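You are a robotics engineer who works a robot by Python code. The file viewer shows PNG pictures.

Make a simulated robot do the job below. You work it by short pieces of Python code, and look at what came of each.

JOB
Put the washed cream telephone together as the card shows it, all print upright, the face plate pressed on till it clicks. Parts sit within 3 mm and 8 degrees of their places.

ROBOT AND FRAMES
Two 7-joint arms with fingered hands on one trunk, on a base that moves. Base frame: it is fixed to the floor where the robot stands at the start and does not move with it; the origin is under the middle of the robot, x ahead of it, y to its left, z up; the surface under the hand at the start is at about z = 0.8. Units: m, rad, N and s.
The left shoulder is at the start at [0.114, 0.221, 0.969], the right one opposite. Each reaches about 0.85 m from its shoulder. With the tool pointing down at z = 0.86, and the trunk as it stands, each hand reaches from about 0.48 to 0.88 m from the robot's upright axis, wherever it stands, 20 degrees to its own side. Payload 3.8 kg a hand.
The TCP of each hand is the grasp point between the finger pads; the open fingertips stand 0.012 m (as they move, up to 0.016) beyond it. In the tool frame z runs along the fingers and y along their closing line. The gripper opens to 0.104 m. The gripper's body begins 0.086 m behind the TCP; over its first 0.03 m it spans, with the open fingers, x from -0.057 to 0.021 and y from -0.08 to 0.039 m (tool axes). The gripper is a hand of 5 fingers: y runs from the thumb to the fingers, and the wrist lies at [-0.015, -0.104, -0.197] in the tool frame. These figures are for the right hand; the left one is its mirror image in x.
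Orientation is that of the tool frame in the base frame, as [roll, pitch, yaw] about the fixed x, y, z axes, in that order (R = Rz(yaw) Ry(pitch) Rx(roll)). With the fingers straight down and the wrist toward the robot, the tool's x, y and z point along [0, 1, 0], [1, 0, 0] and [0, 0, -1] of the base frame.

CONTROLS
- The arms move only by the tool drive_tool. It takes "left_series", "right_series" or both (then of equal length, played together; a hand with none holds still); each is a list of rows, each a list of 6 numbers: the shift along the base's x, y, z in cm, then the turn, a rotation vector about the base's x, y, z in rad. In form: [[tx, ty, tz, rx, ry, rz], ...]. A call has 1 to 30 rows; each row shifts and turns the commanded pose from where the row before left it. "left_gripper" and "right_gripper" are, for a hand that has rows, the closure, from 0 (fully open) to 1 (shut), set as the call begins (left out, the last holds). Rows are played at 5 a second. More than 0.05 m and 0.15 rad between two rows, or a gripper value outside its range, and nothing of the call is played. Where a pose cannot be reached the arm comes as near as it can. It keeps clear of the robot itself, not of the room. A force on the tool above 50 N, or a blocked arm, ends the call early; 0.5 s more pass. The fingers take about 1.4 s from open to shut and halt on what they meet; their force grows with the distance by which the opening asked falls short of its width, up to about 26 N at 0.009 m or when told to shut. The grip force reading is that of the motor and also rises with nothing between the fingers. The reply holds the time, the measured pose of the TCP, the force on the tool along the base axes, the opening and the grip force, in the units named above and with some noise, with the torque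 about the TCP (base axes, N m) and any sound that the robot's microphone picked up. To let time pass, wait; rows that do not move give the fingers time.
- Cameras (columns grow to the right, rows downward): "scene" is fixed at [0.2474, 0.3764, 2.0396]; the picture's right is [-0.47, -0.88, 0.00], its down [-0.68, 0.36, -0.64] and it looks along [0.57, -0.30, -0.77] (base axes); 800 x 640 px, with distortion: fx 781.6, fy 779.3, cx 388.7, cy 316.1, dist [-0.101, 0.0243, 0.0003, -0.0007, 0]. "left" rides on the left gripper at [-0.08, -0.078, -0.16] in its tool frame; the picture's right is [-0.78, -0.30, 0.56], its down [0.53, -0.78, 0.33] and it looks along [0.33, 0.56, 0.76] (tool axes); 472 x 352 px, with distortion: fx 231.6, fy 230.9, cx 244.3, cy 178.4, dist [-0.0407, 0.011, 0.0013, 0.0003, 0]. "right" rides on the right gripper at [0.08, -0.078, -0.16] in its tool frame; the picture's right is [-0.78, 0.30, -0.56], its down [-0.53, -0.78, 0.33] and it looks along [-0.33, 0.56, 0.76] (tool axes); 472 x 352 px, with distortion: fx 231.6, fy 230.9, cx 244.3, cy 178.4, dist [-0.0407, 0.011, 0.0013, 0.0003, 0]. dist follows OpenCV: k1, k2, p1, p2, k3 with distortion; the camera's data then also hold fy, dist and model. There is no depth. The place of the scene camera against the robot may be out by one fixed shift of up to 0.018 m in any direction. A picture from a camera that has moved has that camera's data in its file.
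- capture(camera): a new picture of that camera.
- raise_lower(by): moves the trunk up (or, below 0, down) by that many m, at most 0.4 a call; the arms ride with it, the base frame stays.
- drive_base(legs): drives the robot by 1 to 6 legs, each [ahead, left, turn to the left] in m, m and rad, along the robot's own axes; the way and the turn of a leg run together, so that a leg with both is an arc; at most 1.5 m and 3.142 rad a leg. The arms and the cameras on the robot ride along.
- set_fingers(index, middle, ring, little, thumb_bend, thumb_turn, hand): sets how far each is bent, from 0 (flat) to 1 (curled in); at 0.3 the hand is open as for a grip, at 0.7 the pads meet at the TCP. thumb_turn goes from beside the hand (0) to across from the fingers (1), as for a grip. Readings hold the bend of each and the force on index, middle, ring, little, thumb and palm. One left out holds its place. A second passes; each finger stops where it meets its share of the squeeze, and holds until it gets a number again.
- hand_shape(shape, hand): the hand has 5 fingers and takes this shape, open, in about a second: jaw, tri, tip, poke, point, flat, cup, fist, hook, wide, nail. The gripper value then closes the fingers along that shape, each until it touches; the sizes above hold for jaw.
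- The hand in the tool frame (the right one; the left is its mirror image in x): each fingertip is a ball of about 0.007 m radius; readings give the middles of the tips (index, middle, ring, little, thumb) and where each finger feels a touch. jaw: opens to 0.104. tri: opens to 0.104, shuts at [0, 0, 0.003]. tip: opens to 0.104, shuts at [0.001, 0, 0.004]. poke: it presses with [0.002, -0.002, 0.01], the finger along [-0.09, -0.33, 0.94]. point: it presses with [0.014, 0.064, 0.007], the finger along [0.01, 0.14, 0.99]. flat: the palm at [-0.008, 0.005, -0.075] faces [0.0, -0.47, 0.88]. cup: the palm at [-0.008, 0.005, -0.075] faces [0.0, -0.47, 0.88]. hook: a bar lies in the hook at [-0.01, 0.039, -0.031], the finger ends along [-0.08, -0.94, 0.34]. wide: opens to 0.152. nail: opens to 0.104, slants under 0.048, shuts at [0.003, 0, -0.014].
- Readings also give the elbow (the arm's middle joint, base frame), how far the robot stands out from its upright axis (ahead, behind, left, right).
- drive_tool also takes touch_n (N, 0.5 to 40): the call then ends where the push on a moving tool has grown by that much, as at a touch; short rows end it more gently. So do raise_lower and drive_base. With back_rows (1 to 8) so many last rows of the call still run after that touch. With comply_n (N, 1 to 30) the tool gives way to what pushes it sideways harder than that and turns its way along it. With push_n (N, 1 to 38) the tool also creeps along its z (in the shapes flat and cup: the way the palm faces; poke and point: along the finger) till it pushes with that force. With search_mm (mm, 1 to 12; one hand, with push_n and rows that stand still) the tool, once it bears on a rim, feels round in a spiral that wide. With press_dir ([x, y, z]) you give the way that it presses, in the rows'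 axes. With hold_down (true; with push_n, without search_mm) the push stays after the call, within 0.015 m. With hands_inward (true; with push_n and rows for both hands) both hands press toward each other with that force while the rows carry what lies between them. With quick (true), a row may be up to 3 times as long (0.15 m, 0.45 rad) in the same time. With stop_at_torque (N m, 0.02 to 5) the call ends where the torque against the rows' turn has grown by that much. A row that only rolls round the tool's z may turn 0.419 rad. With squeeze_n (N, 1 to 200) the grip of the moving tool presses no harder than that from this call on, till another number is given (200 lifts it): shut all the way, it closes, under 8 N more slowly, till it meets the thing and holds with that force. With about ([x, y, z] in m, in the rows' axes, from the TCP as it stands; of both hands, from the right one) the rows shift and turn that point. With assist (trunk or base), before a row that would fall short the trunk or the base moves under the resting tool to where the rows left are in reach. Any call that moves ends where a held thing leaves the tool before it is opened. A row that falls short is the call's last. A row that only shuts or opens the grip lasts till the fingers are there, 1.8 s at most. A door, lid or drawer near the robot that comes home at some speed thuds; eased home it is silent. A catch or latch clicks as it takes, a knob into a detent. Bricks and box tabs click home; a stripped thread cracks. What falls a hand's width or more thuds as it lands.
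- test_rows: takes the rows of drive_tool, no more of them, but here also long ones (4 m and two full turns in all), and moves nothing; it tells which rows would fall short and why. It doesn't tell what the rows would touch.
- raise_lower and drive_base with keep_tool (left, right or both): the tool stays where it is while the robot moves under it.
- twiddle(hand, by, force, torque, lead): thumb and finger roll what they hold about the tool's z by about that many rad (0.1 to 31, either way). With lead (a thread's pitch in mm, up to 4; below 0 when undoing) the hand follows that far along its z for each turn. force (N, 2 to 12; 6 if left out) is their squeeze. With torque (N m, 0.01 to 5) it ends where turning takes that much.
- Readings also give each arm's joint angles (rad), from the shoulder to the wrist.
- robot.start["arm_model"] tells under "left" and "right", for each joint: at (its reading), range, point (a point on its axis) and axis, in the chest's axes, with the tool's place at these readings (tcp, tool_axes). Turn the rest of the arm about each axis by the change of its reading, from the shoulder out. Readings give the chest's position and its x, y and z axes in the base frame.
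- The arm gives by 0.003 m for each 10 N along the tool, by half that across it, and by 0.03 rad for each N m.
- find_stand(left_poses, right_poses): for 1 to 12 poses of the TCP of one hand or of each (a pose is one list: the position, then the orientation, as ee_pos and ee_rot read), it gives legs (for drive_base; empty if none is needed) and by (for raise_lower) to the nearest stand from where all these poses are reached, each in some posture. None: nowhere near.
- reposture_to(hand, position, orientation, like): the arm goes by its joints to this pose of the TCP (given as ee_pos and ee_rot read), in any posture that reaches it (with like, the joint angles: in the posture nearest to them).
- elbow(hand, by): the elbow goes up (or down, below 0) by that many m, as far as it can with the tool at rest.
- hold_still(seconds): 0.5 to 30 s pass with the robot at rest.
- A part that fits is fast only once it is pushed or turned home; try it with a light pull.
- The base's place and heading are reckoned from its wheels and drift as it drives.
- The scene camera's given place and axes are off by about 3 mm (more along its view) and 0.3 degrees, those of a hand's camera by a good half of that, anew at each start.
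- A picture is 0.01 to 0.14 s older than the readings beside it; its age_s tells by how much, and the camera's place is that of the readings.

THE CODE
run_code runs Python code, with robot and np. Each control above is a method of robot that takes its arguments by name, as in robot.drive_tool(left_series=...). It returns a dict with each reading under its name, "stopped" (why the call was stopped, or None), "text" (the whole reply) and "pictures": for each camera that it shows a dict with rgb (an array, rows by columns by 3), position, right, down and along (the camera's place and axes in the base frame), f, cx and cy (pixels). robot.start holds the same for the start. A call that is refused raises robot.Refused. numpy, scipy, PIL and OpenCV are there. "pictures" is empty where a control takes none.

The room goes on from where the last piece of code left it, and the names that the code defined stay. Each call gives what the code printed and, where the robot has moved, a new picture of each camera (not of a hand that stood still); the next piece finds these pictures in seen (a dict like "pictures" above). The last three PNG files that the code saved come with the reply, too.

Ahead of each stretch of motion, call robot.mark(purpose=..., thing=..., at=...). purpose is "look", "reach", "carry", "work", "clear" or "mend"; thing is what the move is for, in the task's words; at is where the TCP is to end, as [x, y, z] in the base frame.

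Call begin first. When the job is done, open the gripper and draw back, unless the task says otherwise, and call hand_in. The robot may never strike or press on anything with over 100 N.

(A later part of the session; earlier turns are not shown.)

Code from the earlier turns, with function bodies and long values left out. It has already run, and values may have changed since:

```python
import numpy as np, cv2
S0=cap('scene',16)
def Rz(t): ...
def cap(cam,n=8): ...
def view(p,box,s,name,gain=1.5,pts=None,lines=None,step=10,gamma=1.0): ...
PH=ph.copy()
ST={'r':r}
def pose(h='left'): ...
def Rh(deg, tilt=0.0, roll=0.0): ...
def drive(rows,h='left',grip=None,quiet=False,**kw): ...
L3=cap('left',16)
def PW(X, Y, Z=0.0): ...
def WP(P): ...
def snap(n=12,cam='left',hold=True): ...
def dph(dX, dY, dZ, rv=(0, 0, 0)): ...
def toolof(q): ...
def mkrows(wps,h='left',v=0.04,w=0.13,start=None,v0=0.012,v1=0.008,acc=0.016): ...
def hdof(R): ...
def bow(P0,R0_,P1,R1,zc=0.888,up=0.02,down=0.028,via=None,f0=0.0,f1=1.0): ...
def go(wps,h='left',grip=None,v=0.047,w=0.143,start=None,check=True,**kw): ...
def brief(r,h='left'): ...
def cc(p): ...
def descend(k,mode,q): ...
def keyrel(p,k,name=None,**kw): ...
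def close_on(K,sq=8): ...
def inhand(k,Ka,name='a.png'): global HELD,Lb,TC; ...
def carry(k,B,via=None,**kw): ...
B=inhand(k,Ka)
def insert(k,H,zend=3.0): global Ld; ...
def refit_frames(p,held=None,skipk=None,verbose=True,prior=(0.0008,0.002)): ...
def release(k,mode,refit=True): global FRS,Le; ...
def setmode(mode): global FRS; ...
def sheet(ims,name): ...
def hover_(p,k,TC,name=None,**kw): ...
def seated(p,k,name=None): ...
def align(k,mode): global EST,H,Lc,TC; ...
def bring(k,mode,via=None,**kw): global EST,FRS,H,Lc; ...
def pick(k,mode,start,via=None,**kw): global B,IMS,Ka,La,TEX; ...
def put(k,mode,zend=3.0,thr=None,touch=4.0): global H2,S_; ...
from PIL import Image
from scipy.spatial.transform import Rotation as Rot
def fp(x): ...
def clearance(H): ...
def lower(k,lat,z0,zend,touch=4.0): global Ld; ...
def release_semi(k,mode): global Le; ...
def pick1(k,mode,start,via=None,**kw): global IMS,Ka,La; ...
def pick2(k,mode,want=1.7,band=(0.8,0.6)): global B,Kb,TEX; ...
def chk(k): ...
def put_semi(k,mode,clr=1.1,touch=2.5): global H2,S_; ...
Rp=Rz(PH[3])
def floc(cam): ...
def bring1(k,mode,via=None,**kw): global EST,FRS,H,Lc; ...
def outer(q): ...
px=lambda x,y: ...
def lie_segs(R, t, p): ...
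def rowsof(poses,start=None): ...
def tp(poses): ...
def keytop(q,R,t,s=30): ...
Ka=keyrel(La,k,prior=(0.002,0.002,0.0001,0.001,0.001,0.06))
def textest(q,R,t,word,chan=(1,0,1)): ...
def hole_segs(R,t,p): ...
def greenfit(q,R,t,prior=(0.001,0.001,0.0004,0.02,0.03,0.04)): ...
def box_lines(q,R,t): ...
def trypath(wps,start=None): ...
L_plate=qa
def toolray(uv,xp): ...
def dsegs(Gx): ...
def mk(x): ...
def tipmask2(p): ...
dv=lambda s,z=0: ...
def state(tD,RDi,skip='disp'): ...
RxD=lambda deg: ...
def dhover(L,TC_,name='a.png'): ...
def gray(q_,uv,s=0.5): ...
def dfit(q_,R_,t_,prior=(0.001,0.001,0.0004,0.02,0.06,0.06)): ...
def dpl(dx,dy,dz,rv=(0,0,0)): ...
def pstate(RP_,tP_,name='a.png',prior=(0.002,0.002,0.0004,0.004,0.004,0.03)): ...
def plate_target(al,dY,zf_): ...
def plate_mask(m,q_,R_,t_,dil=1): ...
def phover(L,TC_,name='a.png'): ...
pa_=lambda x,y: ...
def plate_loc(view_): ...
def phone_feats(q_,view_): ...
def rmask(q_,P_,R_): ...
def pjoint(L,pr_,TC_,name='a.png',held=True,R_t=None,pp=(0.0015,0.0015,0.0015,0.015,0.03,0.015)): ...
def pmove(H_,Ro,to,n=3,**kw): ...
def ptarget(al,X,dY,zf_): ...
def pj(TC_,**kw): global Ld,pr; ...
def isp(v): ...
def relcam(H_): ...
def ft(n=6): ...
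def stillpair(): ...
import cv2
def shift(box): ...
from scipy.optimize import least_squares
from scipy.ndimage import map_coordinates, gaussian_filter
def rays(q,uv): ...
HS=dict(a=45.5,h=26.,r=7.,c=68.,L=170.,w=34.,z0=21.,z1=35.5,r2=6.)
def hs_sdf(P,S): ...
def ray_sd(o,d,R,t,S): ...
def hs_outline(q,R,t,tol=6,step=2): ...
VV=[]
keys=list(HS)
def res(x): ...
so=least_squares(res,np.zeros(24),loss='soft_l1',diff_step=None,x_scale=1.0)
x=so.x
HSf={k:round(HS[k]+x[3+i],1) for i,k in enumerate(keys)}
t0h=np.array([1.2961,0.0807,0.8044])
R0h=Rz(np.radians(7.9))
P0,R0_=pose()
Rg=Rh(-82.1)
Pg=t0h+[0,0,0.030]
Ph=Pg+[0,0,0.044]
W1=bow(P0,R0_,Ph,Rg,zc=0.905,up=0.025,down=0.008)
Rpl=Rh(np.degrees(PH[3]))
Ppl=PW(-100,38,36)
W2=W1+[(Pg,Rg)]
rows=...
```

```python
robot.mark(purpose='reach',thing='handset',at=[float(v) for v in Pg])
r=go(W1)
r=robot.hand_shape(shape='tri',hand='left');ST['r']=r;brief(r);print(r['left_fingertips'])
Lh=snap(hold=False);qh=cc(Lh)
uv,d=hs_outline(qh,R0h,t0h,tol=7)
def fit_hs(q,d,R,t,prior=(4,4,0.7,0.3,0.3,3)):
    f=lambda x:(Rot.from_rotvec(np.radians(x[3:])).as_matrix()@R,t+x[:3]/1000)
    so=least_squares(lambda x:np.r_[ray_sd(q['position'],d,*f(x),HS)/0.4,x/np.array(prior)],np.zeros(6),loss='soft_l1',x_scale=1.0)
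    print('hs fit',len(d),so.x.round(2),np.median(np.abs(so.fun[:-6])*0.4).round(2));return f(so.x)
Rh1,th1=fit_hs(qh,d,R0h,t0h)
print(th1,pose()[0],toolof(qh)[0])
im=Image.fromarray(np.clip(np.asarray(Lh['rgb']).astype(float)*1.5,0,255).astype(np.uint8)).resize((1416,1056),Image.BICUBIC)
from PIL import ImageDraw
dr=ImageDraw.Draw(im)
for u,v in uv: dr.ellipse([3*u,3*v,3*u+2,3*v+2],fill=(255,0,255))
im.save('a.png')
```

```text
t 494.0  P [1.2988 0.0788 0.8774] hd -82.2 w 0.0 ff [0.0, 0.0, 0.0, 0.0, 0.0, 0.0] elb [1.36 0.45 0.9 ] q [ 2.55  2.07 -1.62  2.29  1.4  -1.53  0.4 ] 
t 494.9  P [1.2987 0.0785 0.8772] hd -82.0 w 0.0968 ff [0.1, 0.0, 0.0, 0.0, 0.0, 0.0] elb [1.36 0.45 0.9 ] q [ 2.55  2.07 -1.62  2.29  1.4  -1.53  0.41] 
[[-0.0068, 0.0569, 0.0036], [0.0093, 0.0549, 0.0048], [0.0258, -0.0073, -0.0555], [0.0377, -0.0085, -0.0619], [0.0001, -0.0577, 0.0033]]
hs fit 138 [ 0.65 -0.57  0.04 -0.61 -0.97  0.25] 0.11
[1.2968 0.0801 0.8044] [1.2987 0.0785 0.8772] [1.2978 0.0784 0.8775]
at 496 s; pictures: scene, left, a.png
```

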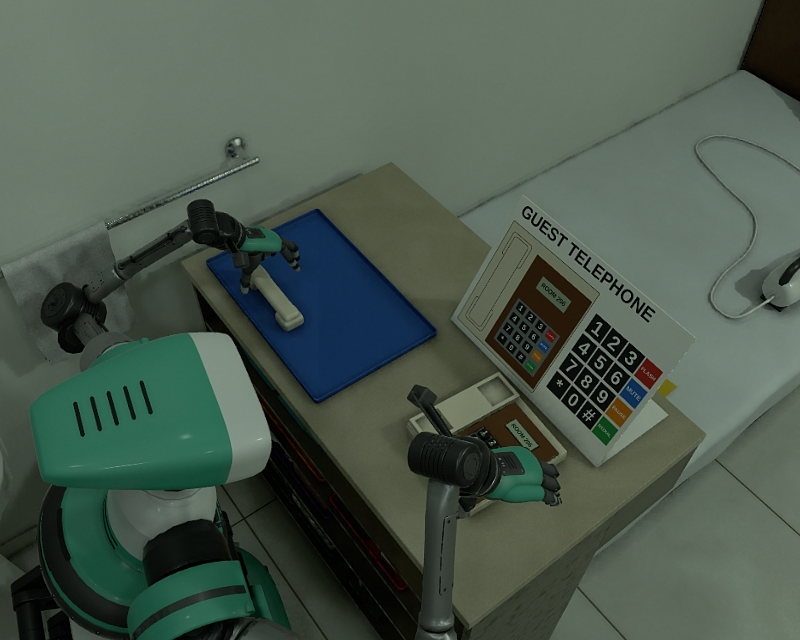

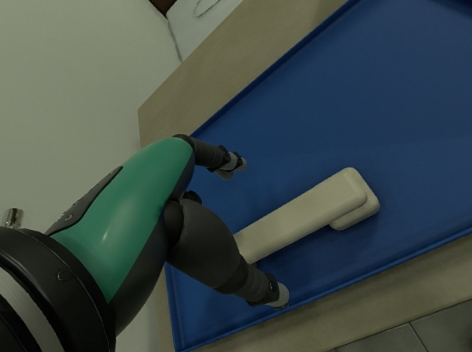

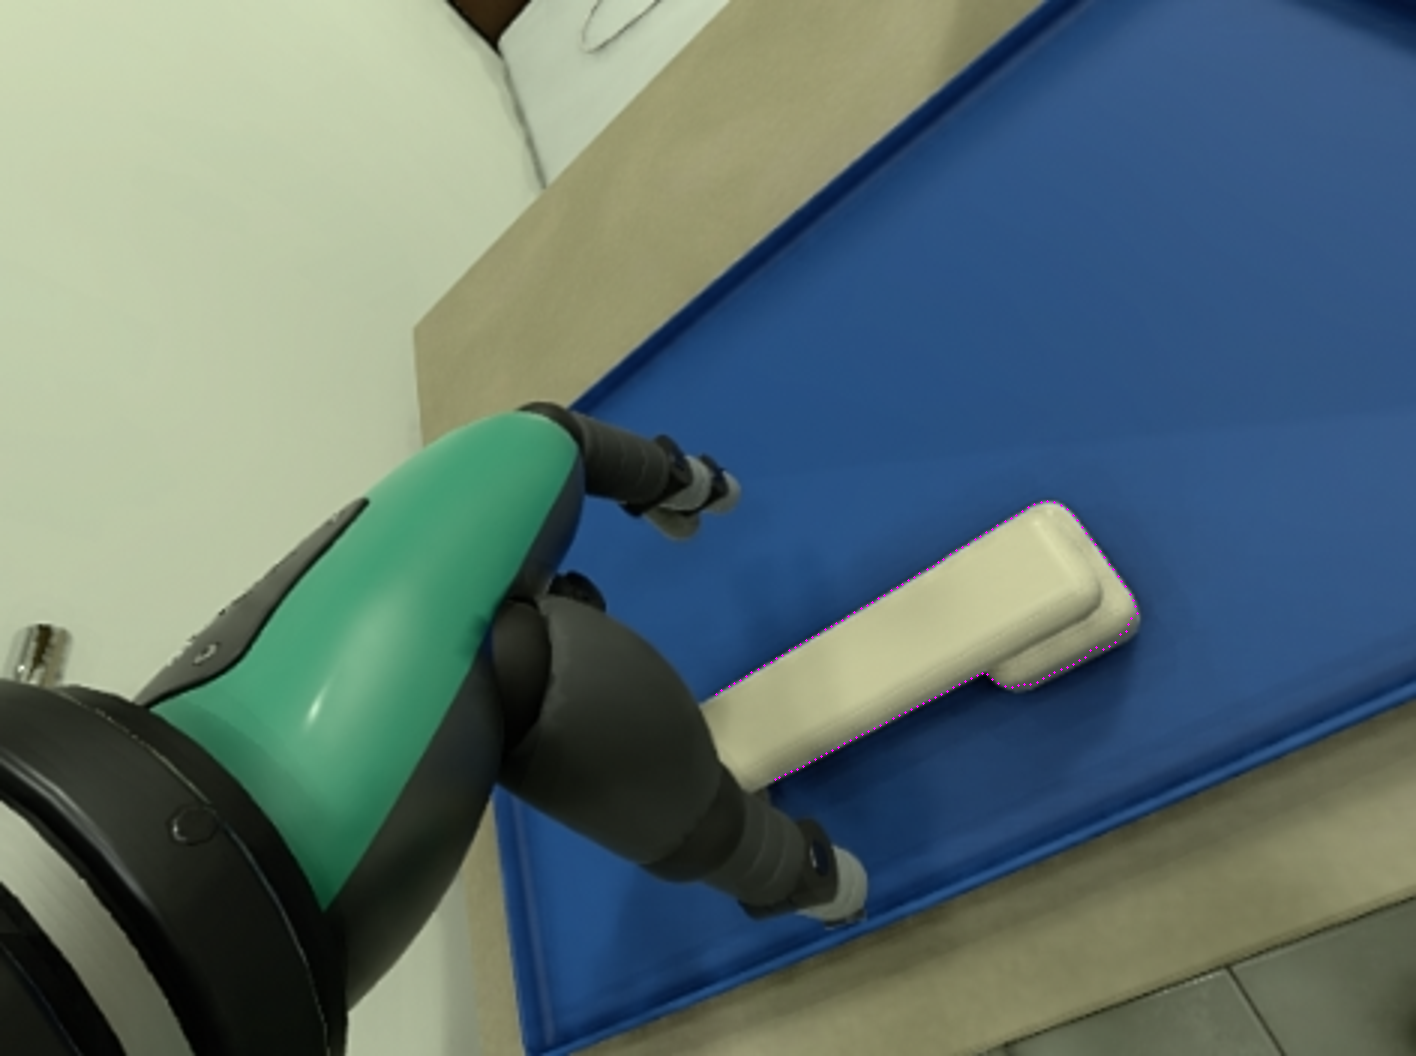

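```python
Rphone=cap('right',20); Sphone=cap('scene',8)
view(Rphone,(0,30,180,220),6,'c.png',1.4)
robot.mark(purpose='reach',thing='handset',at=[float(v) for v in th1+[0,0,0.030]])
Pt,Rt=toolof(qh);d=(th1+[0,0,0.0295]-Pt)*100
rows=[[d[0]*a,d[1]*a,d[2]*b,0,0,0] for a,b in ((0.5,0.3),(0.35,0.35),(0.15,0.25),(0,0.1))]
r=drive([[float(v) for v in x] for x in rows],grip=0.45)
r=drive([[0]*6]*3,grip=1.0,squeeze_n=14)
print(r['left_touch'],r['left_fingertips'],r['left_wrist_force'])
```

```text
t 501.9  P [1.2958 0.0797 0.8324] hd -82.0 w 0.056 ff [0.0, 0.1, 0.0, 0.0, 0.1, 0.1] elb [1.35 0.48 0.89] q [ 2.52  2.16 -1.73  2.35  1.31 -1.42  0.39] 
t 504.1  P [1.2958 0.0795 0.8323] hd -82.0 w 0.0287 ff [6.9, 6.0, 0.1, 0.0, 12.9, 0.0] elb [1.35 0.48 0.89] q [ 2.52  2.16 -1.73  2.35  1.31 -1.42  0.39] {'left_mean force': [0.05, -0.14, -0.02], 'left_touch': [[-0.0093, 0.016, 0.0038], [0.0095, 0.0156, 0.0046], None, None, [-0.0005, -0.018, 0.0027]]}
[[-0.0093, 0.016, 0.0038], [0.0095, 0.0156, 0.0046], None, None, [-0.0005, -0.018, 0.0027]] [[-0.0092, 0.02, 0.005], [0.009, 0.0206, 0.0044], [0.0242, -0.007, -0.063], [0.036, -0.0076, -0.0689], [-0.0003, -0.0233, 0.0027]] [-0.8, 0.2, -0.3]
at 504 s; pictures: scene, left, c.png
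```

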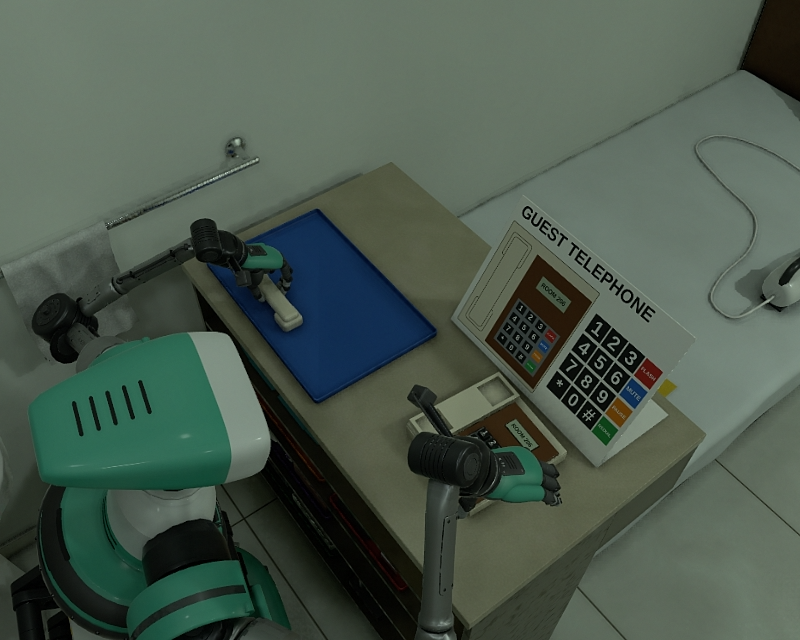

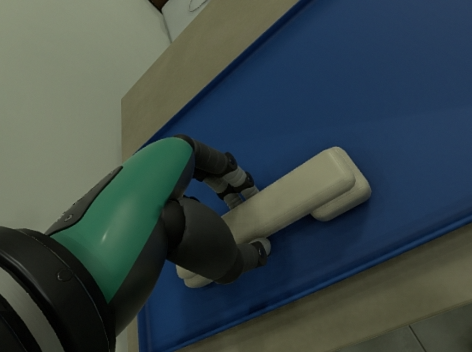

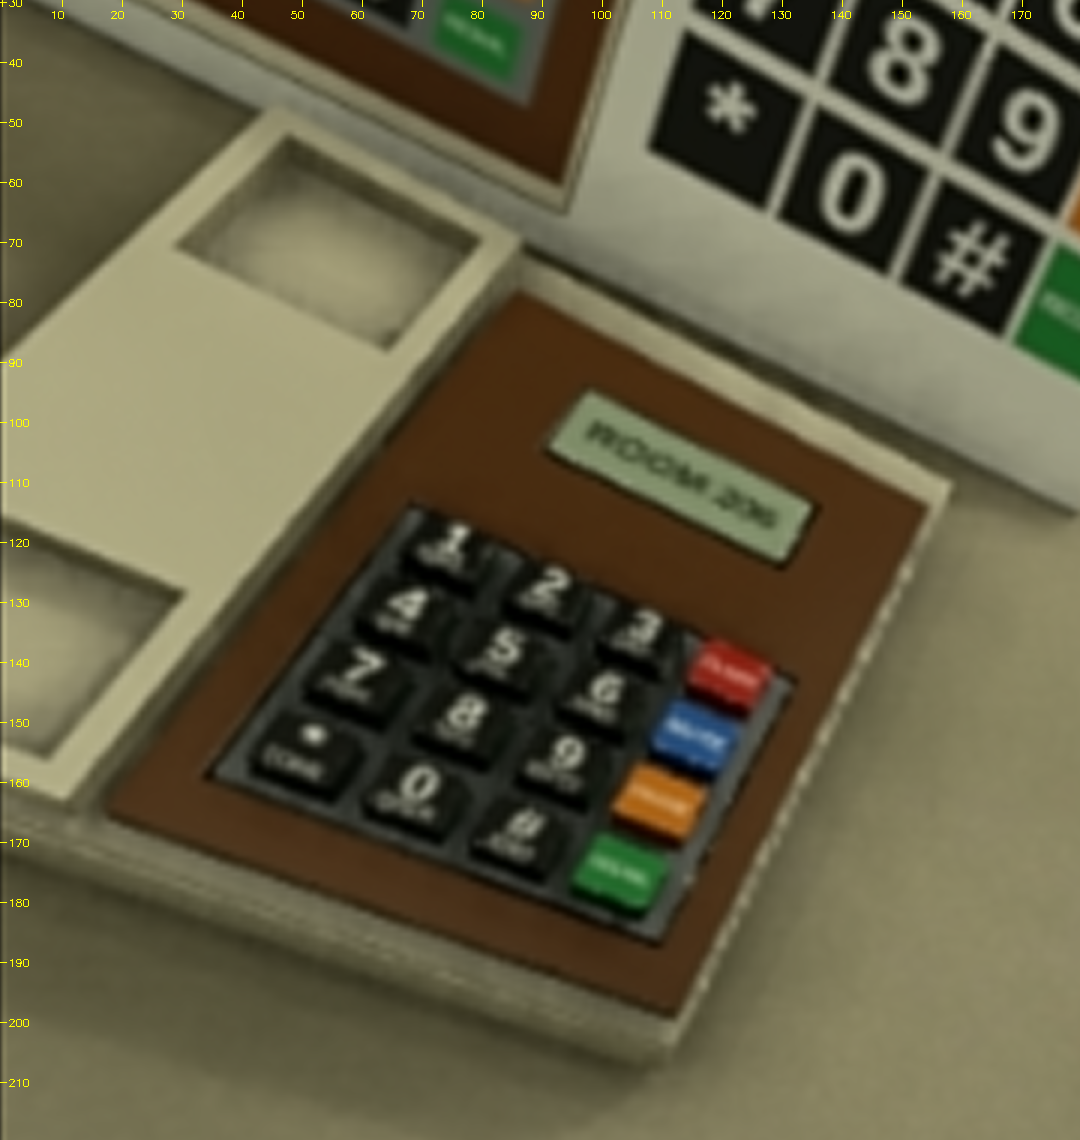

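```python
Lg=snap(hold=False);qg=cc(Lg)
mk=np.zeros((352,472),np.uint8);cv2.fillPoly(mk,[np.array([[0,120],[200,125],[245,155],[264,190],[225,215],[240,240],[275,232],[275,262],[230,288],[195,275],[165,258],[140,352],[0,352]],np.int32)],1);qg['mask']=mk
uv,d=hs_outline(qg,Rh1,th1,tol=6)
Rh2,th2=fit_hs(qg,d,R0h,th1,prior=(3,3,0.8,0.5,0.5,2))
Pt,Rt=toolof(qg);Rin=Rt.T@Rh2;tin=Rt.T@(th2-Pt);print('in hand',(tin*1000).round(1),Rin.round(3))
Rc_=np.array([qg['right'],qg['down'],qg['along']]).T;HC=(Rc_.T@Rh2,Rc_.T@(th2-qg['position']))
# wanted: handset x axis along phone Y
Ro=Rp@Rz(np.pi/2)
Rt_=Ro@Rin.T
if abs(((hdof(Rt_)+175.5)+180)%360-180)>90: Ro=Rp@Rz(-np.pi/2);Rt_=Ro@Rin.T
to=PW(-100,38,17.4+12);Pt_=to-Rt_@tin
print(hdof(Rt_),Pt_,WP(Pt_))
P0,R0_=pose()
W3=bow(P0,R0_,Pt_,Rt_,zc=0.905,up=0.035,down=0.006,f0=0.08,f1=0.92)
print(trypath(W3))
robot.mark(purpose='carry',thing='handset',at=[float(v) for v in Pt_-[0,0,0.024]])
r=go(W3,v=0.04,w=0.12)
Lk=snap();brief(ST['r']);pr=cap('right',16)
view(Lk,(140,60,440,330),4,'a.png',1.5);view(pr,(0,30,180,220),6,'c.png',1.4)
```

```text
hs fit 109 [-0.75  1.35  0.06 -0.46 -0.31  0.13] 0.1
in hand [ 0.3 -1.3 28.5] [[ 1.    -0.002 -0.002]
 [-0.002 -1.    -0.011]
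 [-0.002  0.011 -1.   ]]
-175.6441012788476 [ 0.866  -0.1228  0.8842] [-98.3641  37.7621  57.8633]
(True, 'every row is in reach', 19)
t 508.8  P [ 0.8648 -0.1196  0.8832] hd -175.7 w 0.0286 ff [6.6, 6.1, 0.0, 0.0, 12.7, 0.0] elb [1.18 0.12 1.04] q [ 2.21  0.52 -1.64  1.25  2.18 -1.21 -0.73] {'left_touch': [[-0.0087, 0.0162, 0.0036], [0.0089, 0.0157, 0.0045], None, None, [-0.0002, -0.0182, 0.0031]]}
t 509.3  P [ 0.8649 -0.1197  0.8832] hd -175.6 w 0.0286 ff [6.6, 6.1, 0.1, 0.1, 12.6, 0.0] elb [1.18 0.12 1.04] q [ 2.21  0.52 -1.64  1.25  2.18 -1.21 -0.73] {'left_mean force': [-0.05, -0.03, -1.58], 'left_touch': [[-0.0098, 0.0161, 0.0043], [0.009, 0.0161, 0.0044], None, None, [0.0002, -0.0176, 0.0033]]}
at 509 s; pictures: scene, left, a.png, c.png
```

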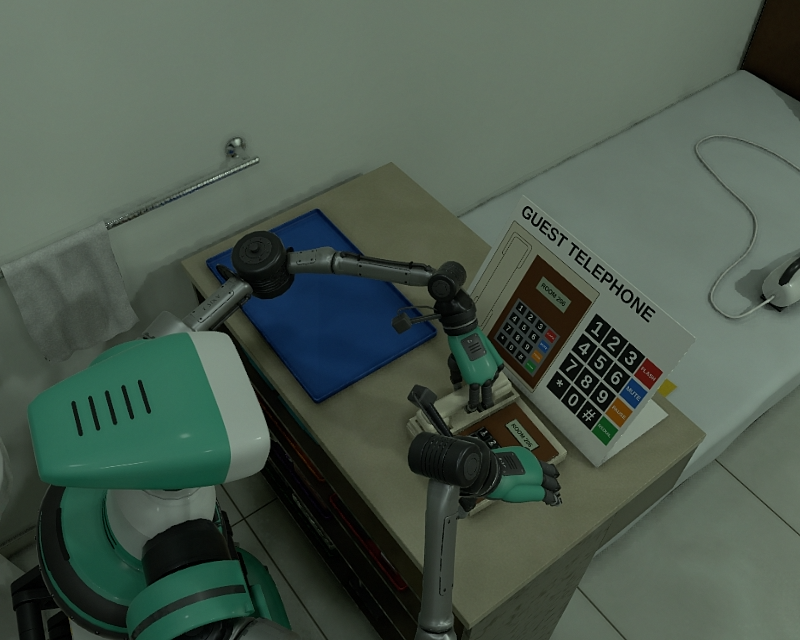

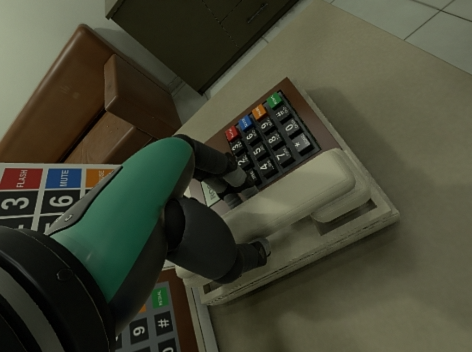

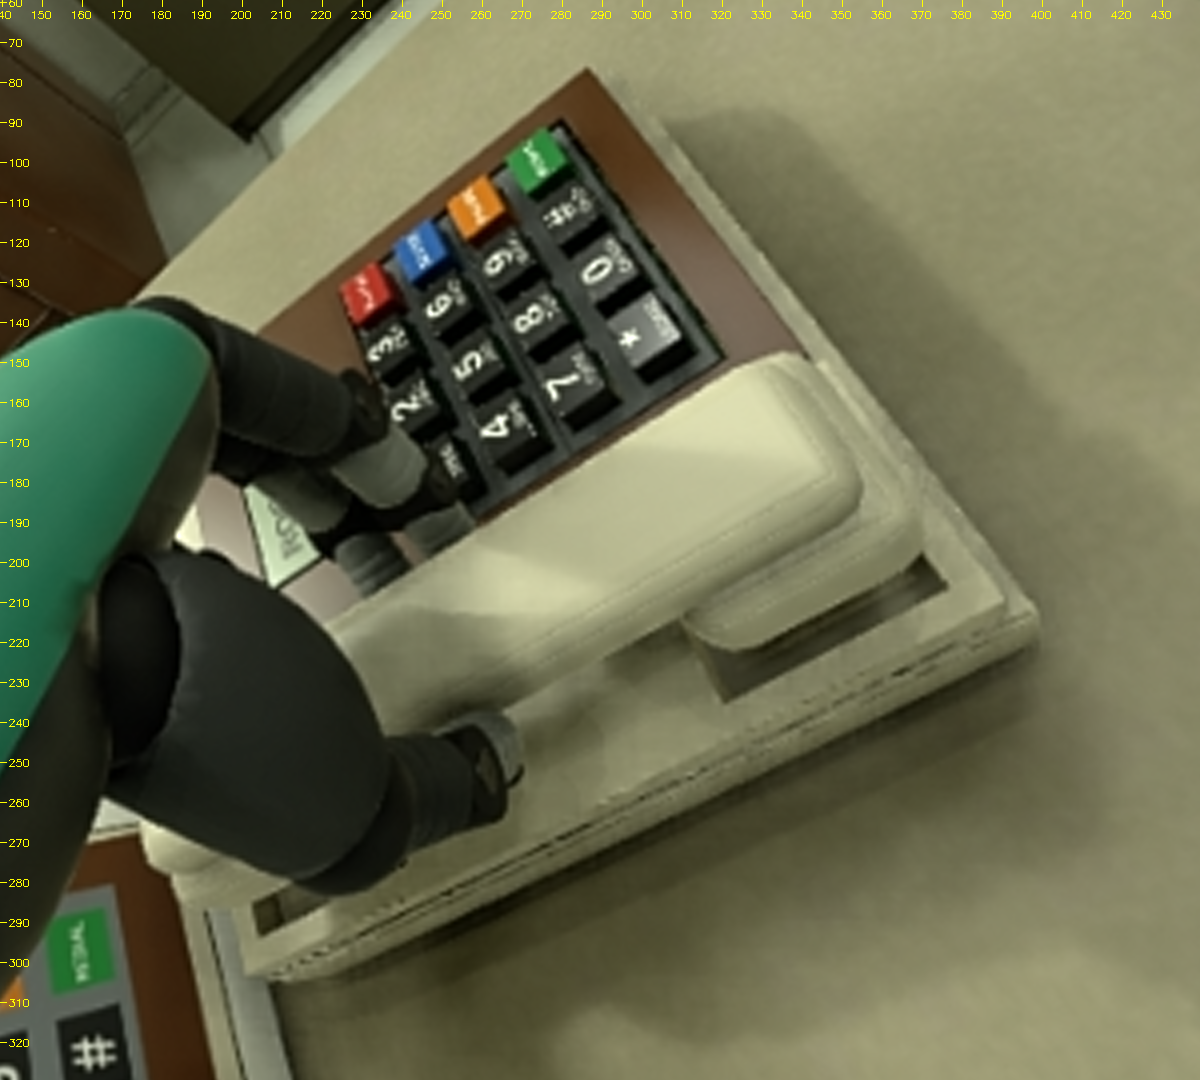

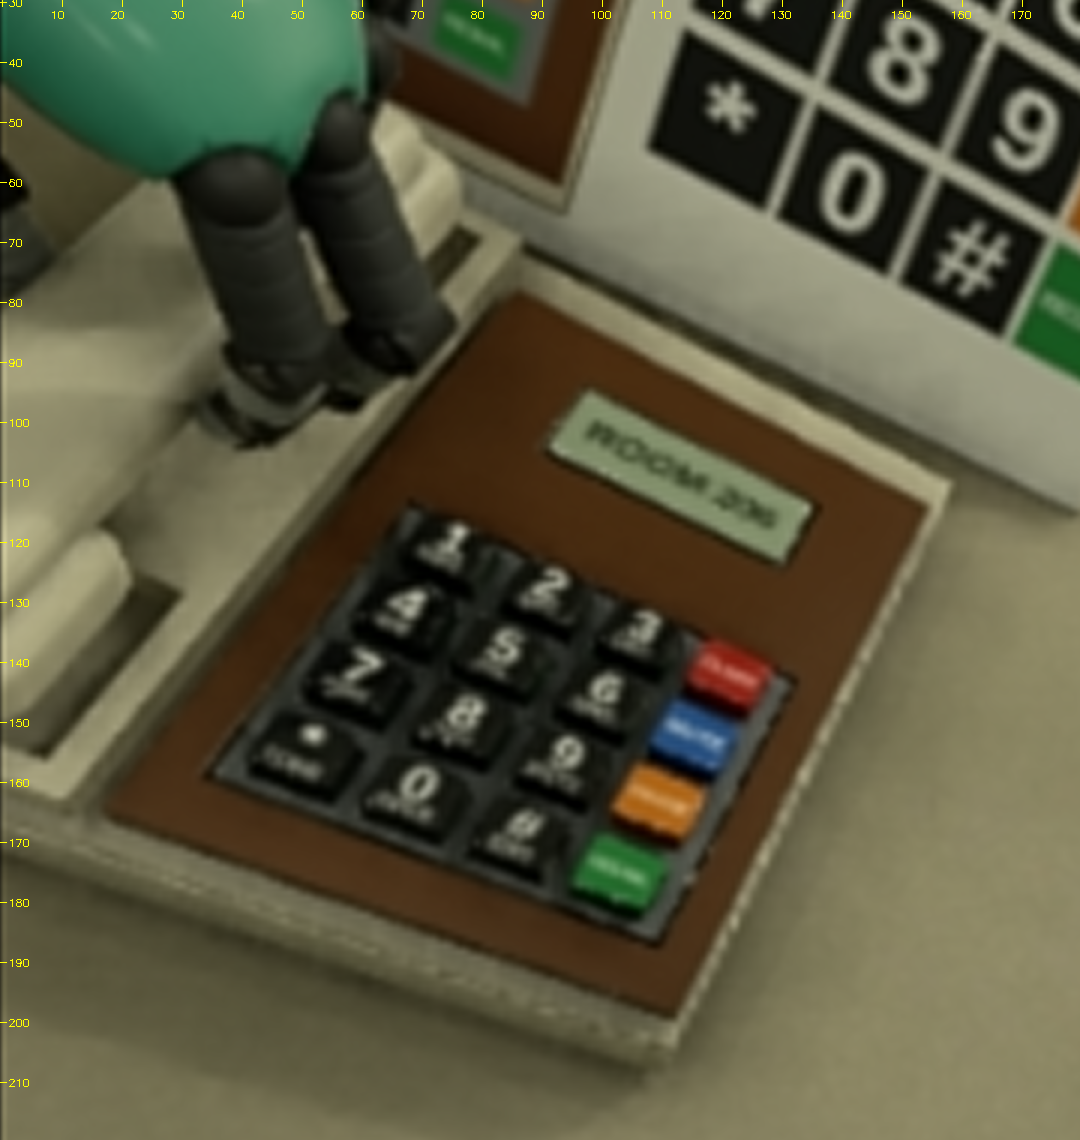

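```python
qk=cc(Lk)
def pjx(q,P):
    P=np.atleast_2d(P)-np.array(q['position']);c=np.c_[P@np.array(q['right']),P@np.array(q['down']),P@np.array(q['along'])]
    K=np.array([[q['f'],0,q['cx']],[0,q['fy'],q['cy']],[0,0,1.]])
    return cv2.projectPoints(c,np.zeros(3),np.zeros(3),K,np.array(q['dist'],float))[0].reshape(-1,2)
def overlay(q,box,sc,name,R,t,gain=1.5,shift=np.zeros(3)):
    x0,y0,x1,y1=box;I=np.clip(np.asarray(q['rgb']).astype(float)*gain,0,255).astype(np.uint8)
    im=Image.fromarray(I[y0:y1,x0:x1]).resize(((x1-x0)*sc,(y1-y0)*sc),Image.BICUBIC);dr=ImageDraw.Draw(im)
    T=lambda uv:(np.array(uv)-[x0,y0]+0.5)*sc
    rects=[(-125,-75,-55,-5,17.4),(-125,-75,81,131,17.4),(-132,-68,-62,138,17.4),(-62.1,63.7,-59.1,124.7,14.0)]
    for a,b,c,d_,z in rects:
        C=np.array([[a,c],[b,c],[b,d_],[a,d_],[a,c]],float)
        pts=np.concatenate([np.linspace(C[i],C[i+1],20) for i in range(4)])
        uv=T(pjx(q,np.array([PW(x,y,z) for x,y in pts])+shift));dr.line([tuple(u) for u in uv],fill=(255,0,255),width=1)
    if R is not None:
        U,V=np.meshgrid(np.arange(x0,x1,1.0),np.arange(y0,y1,1.0));d=rays(q,np.c_[U.ravel(),V.ravel()])
        e=np.concatenate([ray_sd(q['position'],d[i:i+8000],R,t,HS) for i in range(0,len(d),8000)]).reshape(U.shape)
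        E=cv2.resize(e.astype(np.float32),None,fx=sc,fy=sc,interpolation=cv2.INTER_LINEAR)
        cs,_=cv2.findContours((E<0).astype(np.uint8),cv2.RETR_LIST,cv2.CHAIN_APPROX_NONE)
        for c in cs:
            for u,v in c[::3,0]: dr.point((int(u),int(v)),fill=(255,0,0))
    im.save(name)
Rc_=np.array([qk['right'],qk['down'],qk['along']]).T;Rk=Rc_@HC[0];tk=qk['position']+Rc_@HC[1]
print('handset',WP(tk),np.degrees(Rot.from_matrix(Rp.T@Rk@(Rp.T@Ro).T).as_rotvec()))
overlay(qk,(165,60,410,315),5,'a.png',Rk,tk)
overlay(cc(pr),(0,35,110,175),8,'c.png',Rk,tk)
```

```text
handset [-98.5096  33.9726  29.0103] [-0.2711 -0.0019  0.0418]
at 509 s; pictures: a.png, c.png
```

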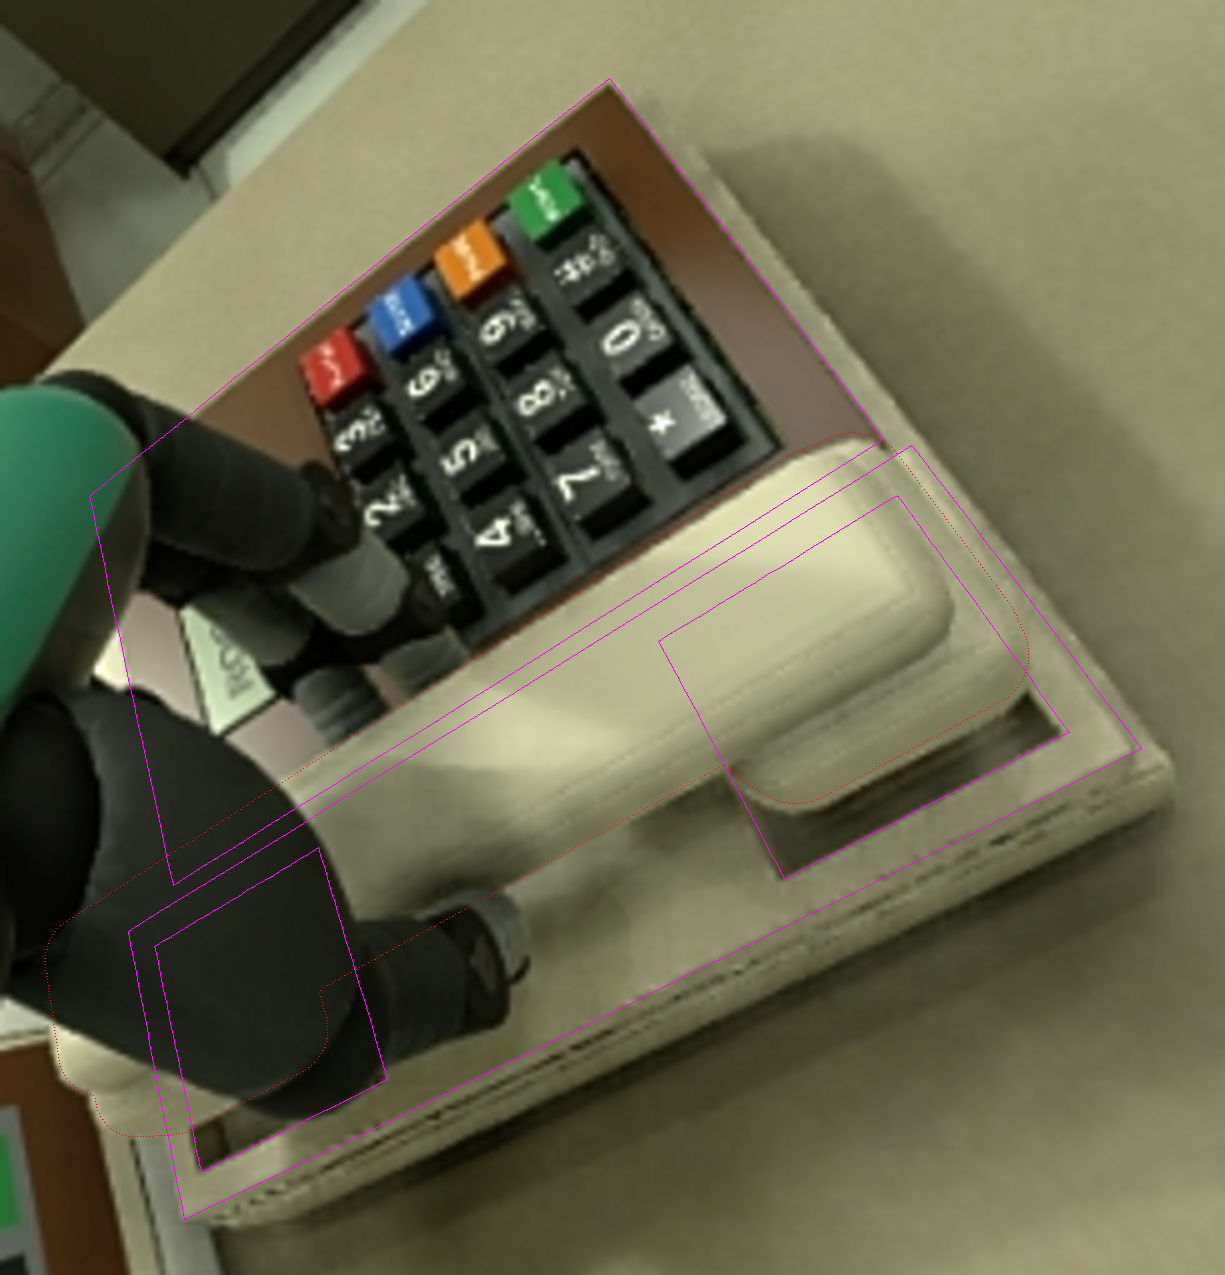

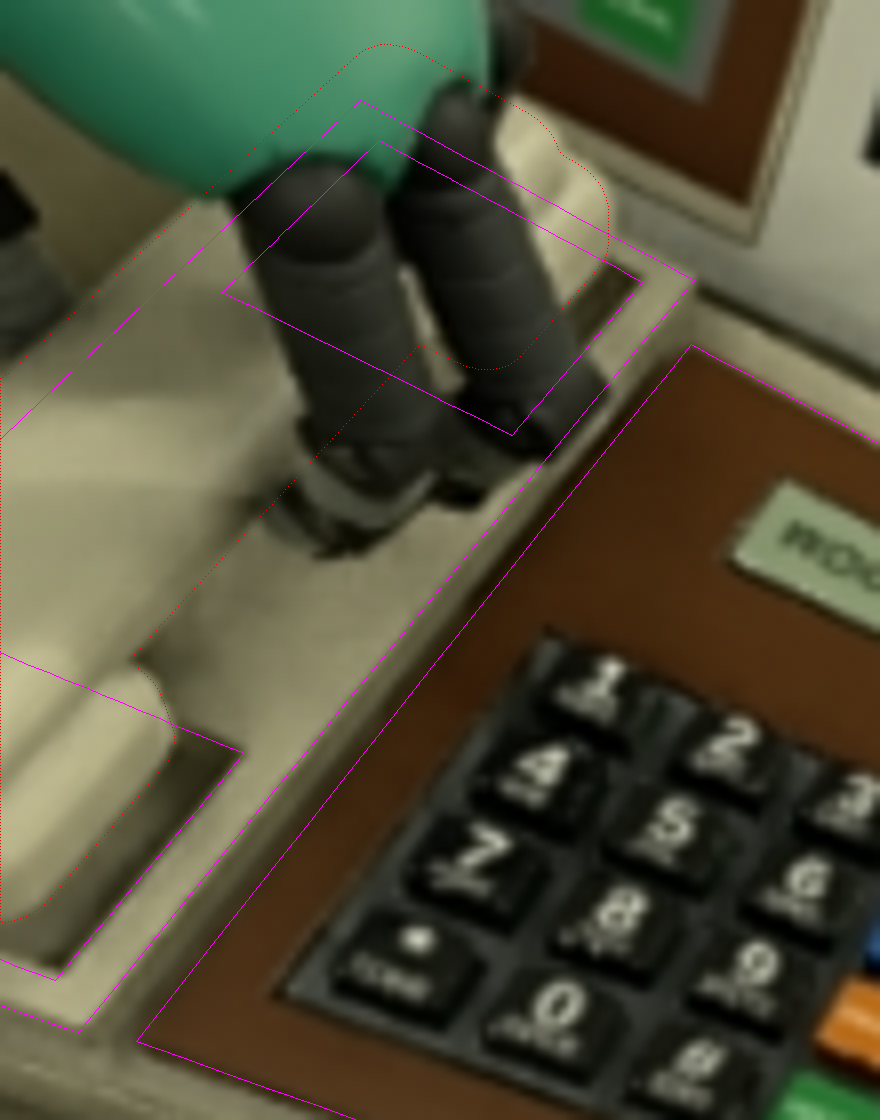

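```python
robot.mark(purpose='carry',thing='handset',at=[float(v) for v in PW(-98.5,38,34)])
r=drive([dph(-0.6,2.3,-3,(0.15,0,0)),dph(-0.4,1.5,-3,(0.1,0,0)),dph(0,0.2,-2)])
Lk=snap();brief(ST['r']);pr=cap('right',16);qk=cc(Lk)
Rc_=np.array([qk['right'],qk['down'],qk['along']]).T;Rk=Rc_@HC[0];tk=qk['position']+Rc_@HC[1]
print('handset',WP(tk),np.degrees(Rot.from_matrix(Rp.T@Rk@(Rp.T@Ro).T).as_rotvec()))
overlay(qk,(165,60,420,315),5,'a.png',Rk,tk)
overlay(cc(pr),(0,35,110,175),8,'c.png',Rk,tk)
```

```text
t 510.2  P [ 0.8663 -0.1235  0.8761] hd -175.6 w 0.0286 ff [6.6, 6.0, 0.1, 0.0, 12.5, 0.1] elb [1.19 0.12 1.03] q [ 2.2   0.52 -1.64  1.24  2.17 -1.2  -0.74] {'left_touch': [[-0.0088, 0.0163, 0.0037], [0.0088, 0.0158, 0.0043], None, None, [0.0003, -0.0176, 0.0034]]}
t 510.7  P [ 0.8661 -0.1235  0.8763] hd -175.6 w 0.0296 ff [7.4, 5.8, 0.0, 0.0, 13.1, 0.0] elb [1.19 0.12 1.03] q [ 2.2   0.52 -1.64  1.24  2.17 -1.2  -0.74] {'left_mean force': [-0.01, 0.12, -1.41], 'left_touch': [[-0.008, 0.0158, 0.0045], [0.0096, 0.0166, 0.0042], None, None, [0.0004, -0.0175, 0.0029]]}
handset [-99.9465  38.7875  22.1279] [0.4462 0.1959 0.0513]
at 511 s; pictures: scene, left, a.png, c.png
```

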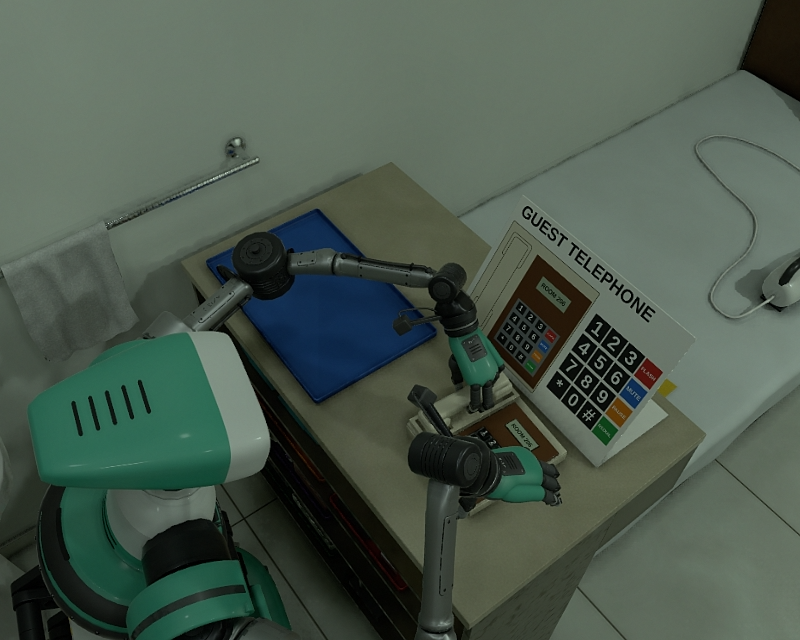

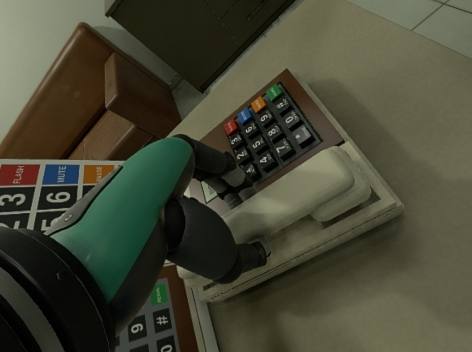

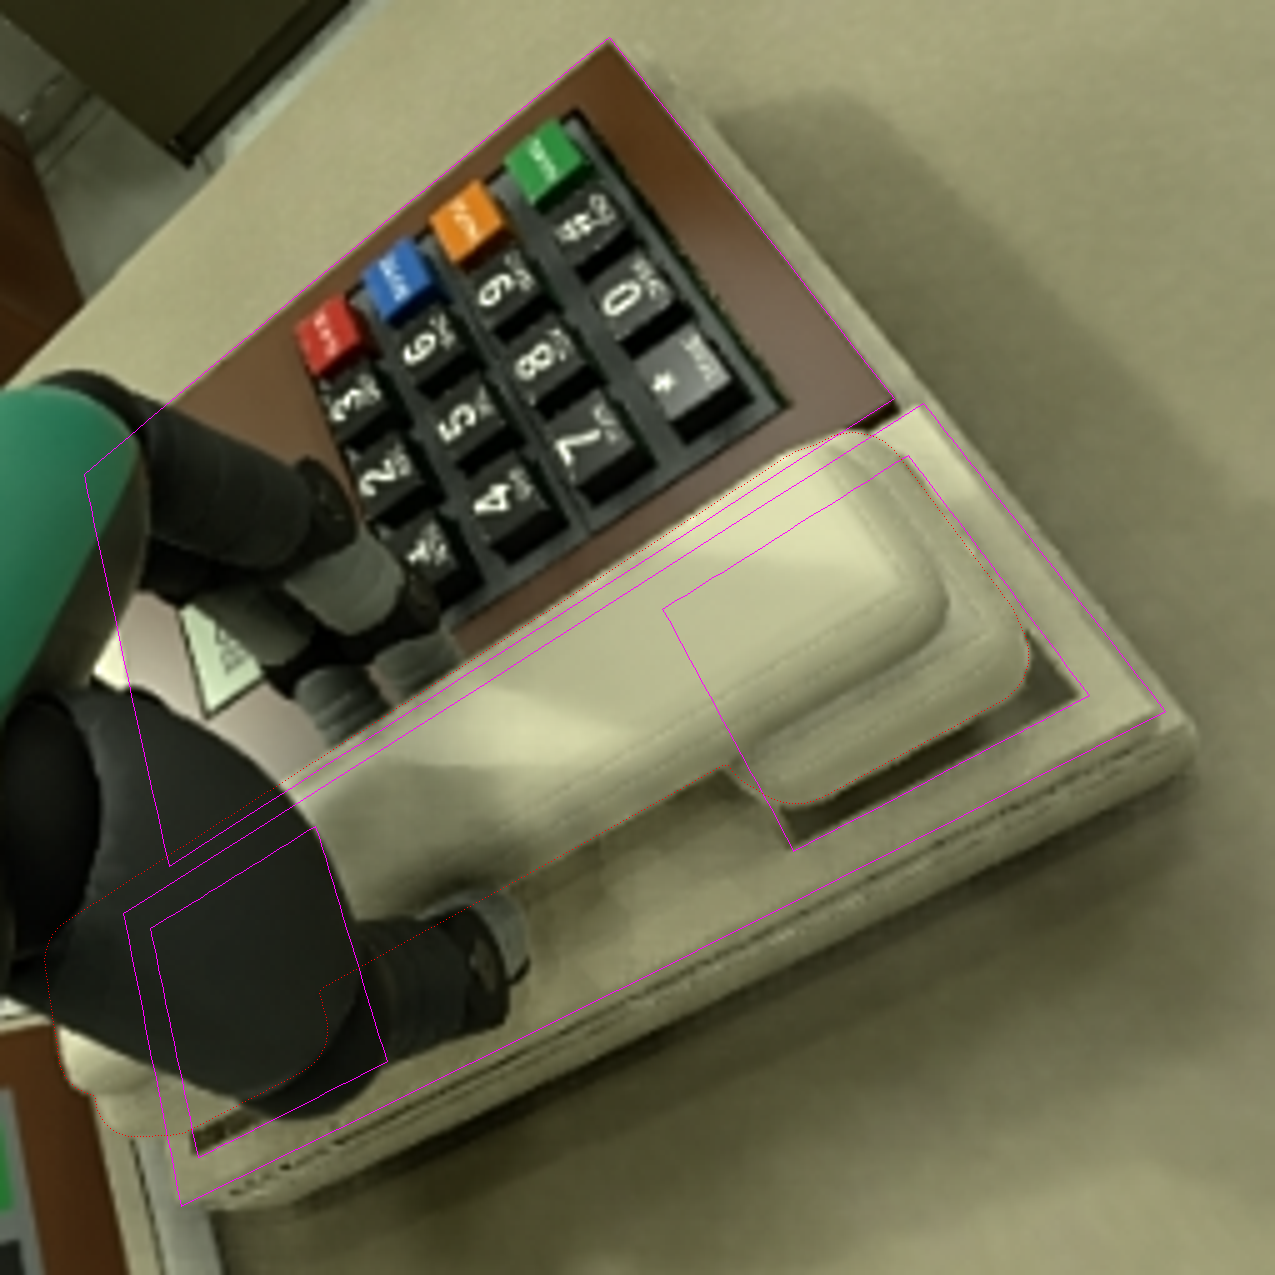

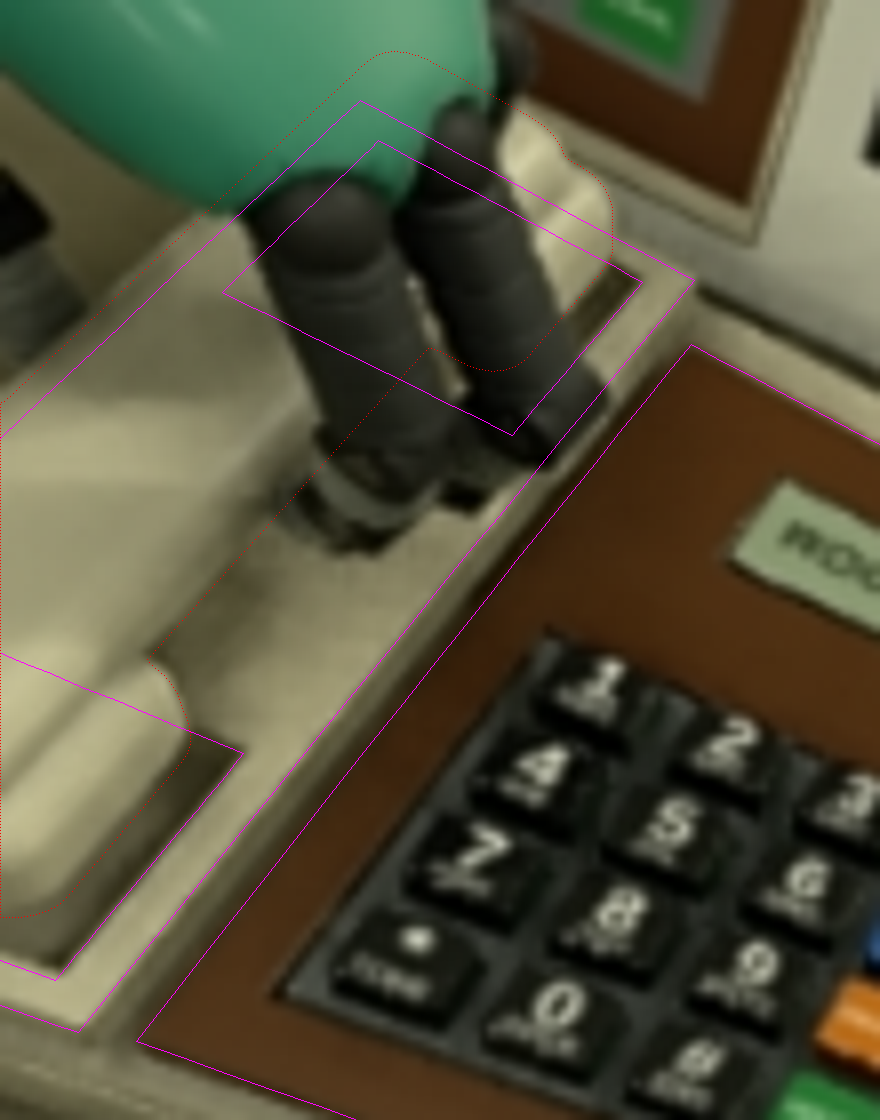

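```python
robot.mark(purpose='carry',thing='handset',at=[float(v) for v in PW(-98.5,38,34)])
r=drive([dph(0.3,-0.3,-3,(-0.2,0,0)),dph(0.2,-0.1,-3.5),dph(0,0,-3),dph(0,0,-2.5),dph(0,0,-2),dph(0,0,-1.5),dph(0,0,-1.5),dph(0,0,-1.5),dph(0,0,-1.5)],touch_n=3.0)
Lk=snap();brief(ST['r']);pr=cap('right',16);qk=cc(Lk)
print('torque',np.array(ST['r']['left_ft_torque'])@Rp)
Rc_=np.array([qk['right'],qk['down'],qk['along']]).T;Rk=Rc_@HC[0];tk=qk['position']+Rc_@HC[1]
print('handset',WP(tk),np.degrees(Rot.from_matrix(Rp.T@Rk@(Rp.T@Ro).T).as_rotvec()))
overlay(qk,(165,45,435,315),5,'a.png',Rk,tk)
overlay(cc(pr),(0,35,110,175),8,'c.png',Rk,tk)
```

```text
t 513.1 STOP stopped in row 9 (left hand): the force on the tool changed by as much as was asked; the c P [ 0.8677 -0.1249  0.8612] hd -175.5 w 0.03 ff [7.4, 6.0, 0.1, 0.0, 13.8, 0.2] elb [1.18 0.12 1.02] q [ 2.16  0.53 -1.64  1.26  2.15 -1.18 -0.74] {'left_touch': [[-0.0082, 0.0164, 0.0035], [0.0089, 0.0164, 0.0041], None, None, [-0.0002, -0.0183, 0.0034]]}
t 513.6  P [ 0.8676 -0.1249  0.8612] hd -175.5 w 0.03 ff [6.6, 6.4, 0.1, 0.0, 13.4, 0.1] elb [1.18 0.12 1.02] q [ 2.16  0.53 -1.64  1.26  2.15 -1.18 -0.74] {'left_mean force': [0.3, -0.54, 0.01], 'left_touch': [[-0.009, 0.0159, 0.0041], [0.009, 0.0162, 0.0037], None, None, [0.0005, -0.0178, 0.0033]]}
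torque [-0.0039 -0.0498 -0.01  ]
handset [-101.7815   39.5509    6.3014] [0.2861 0.2498 0.1885]
at 514 s; pictures: scene, left, a.png, c.png
```

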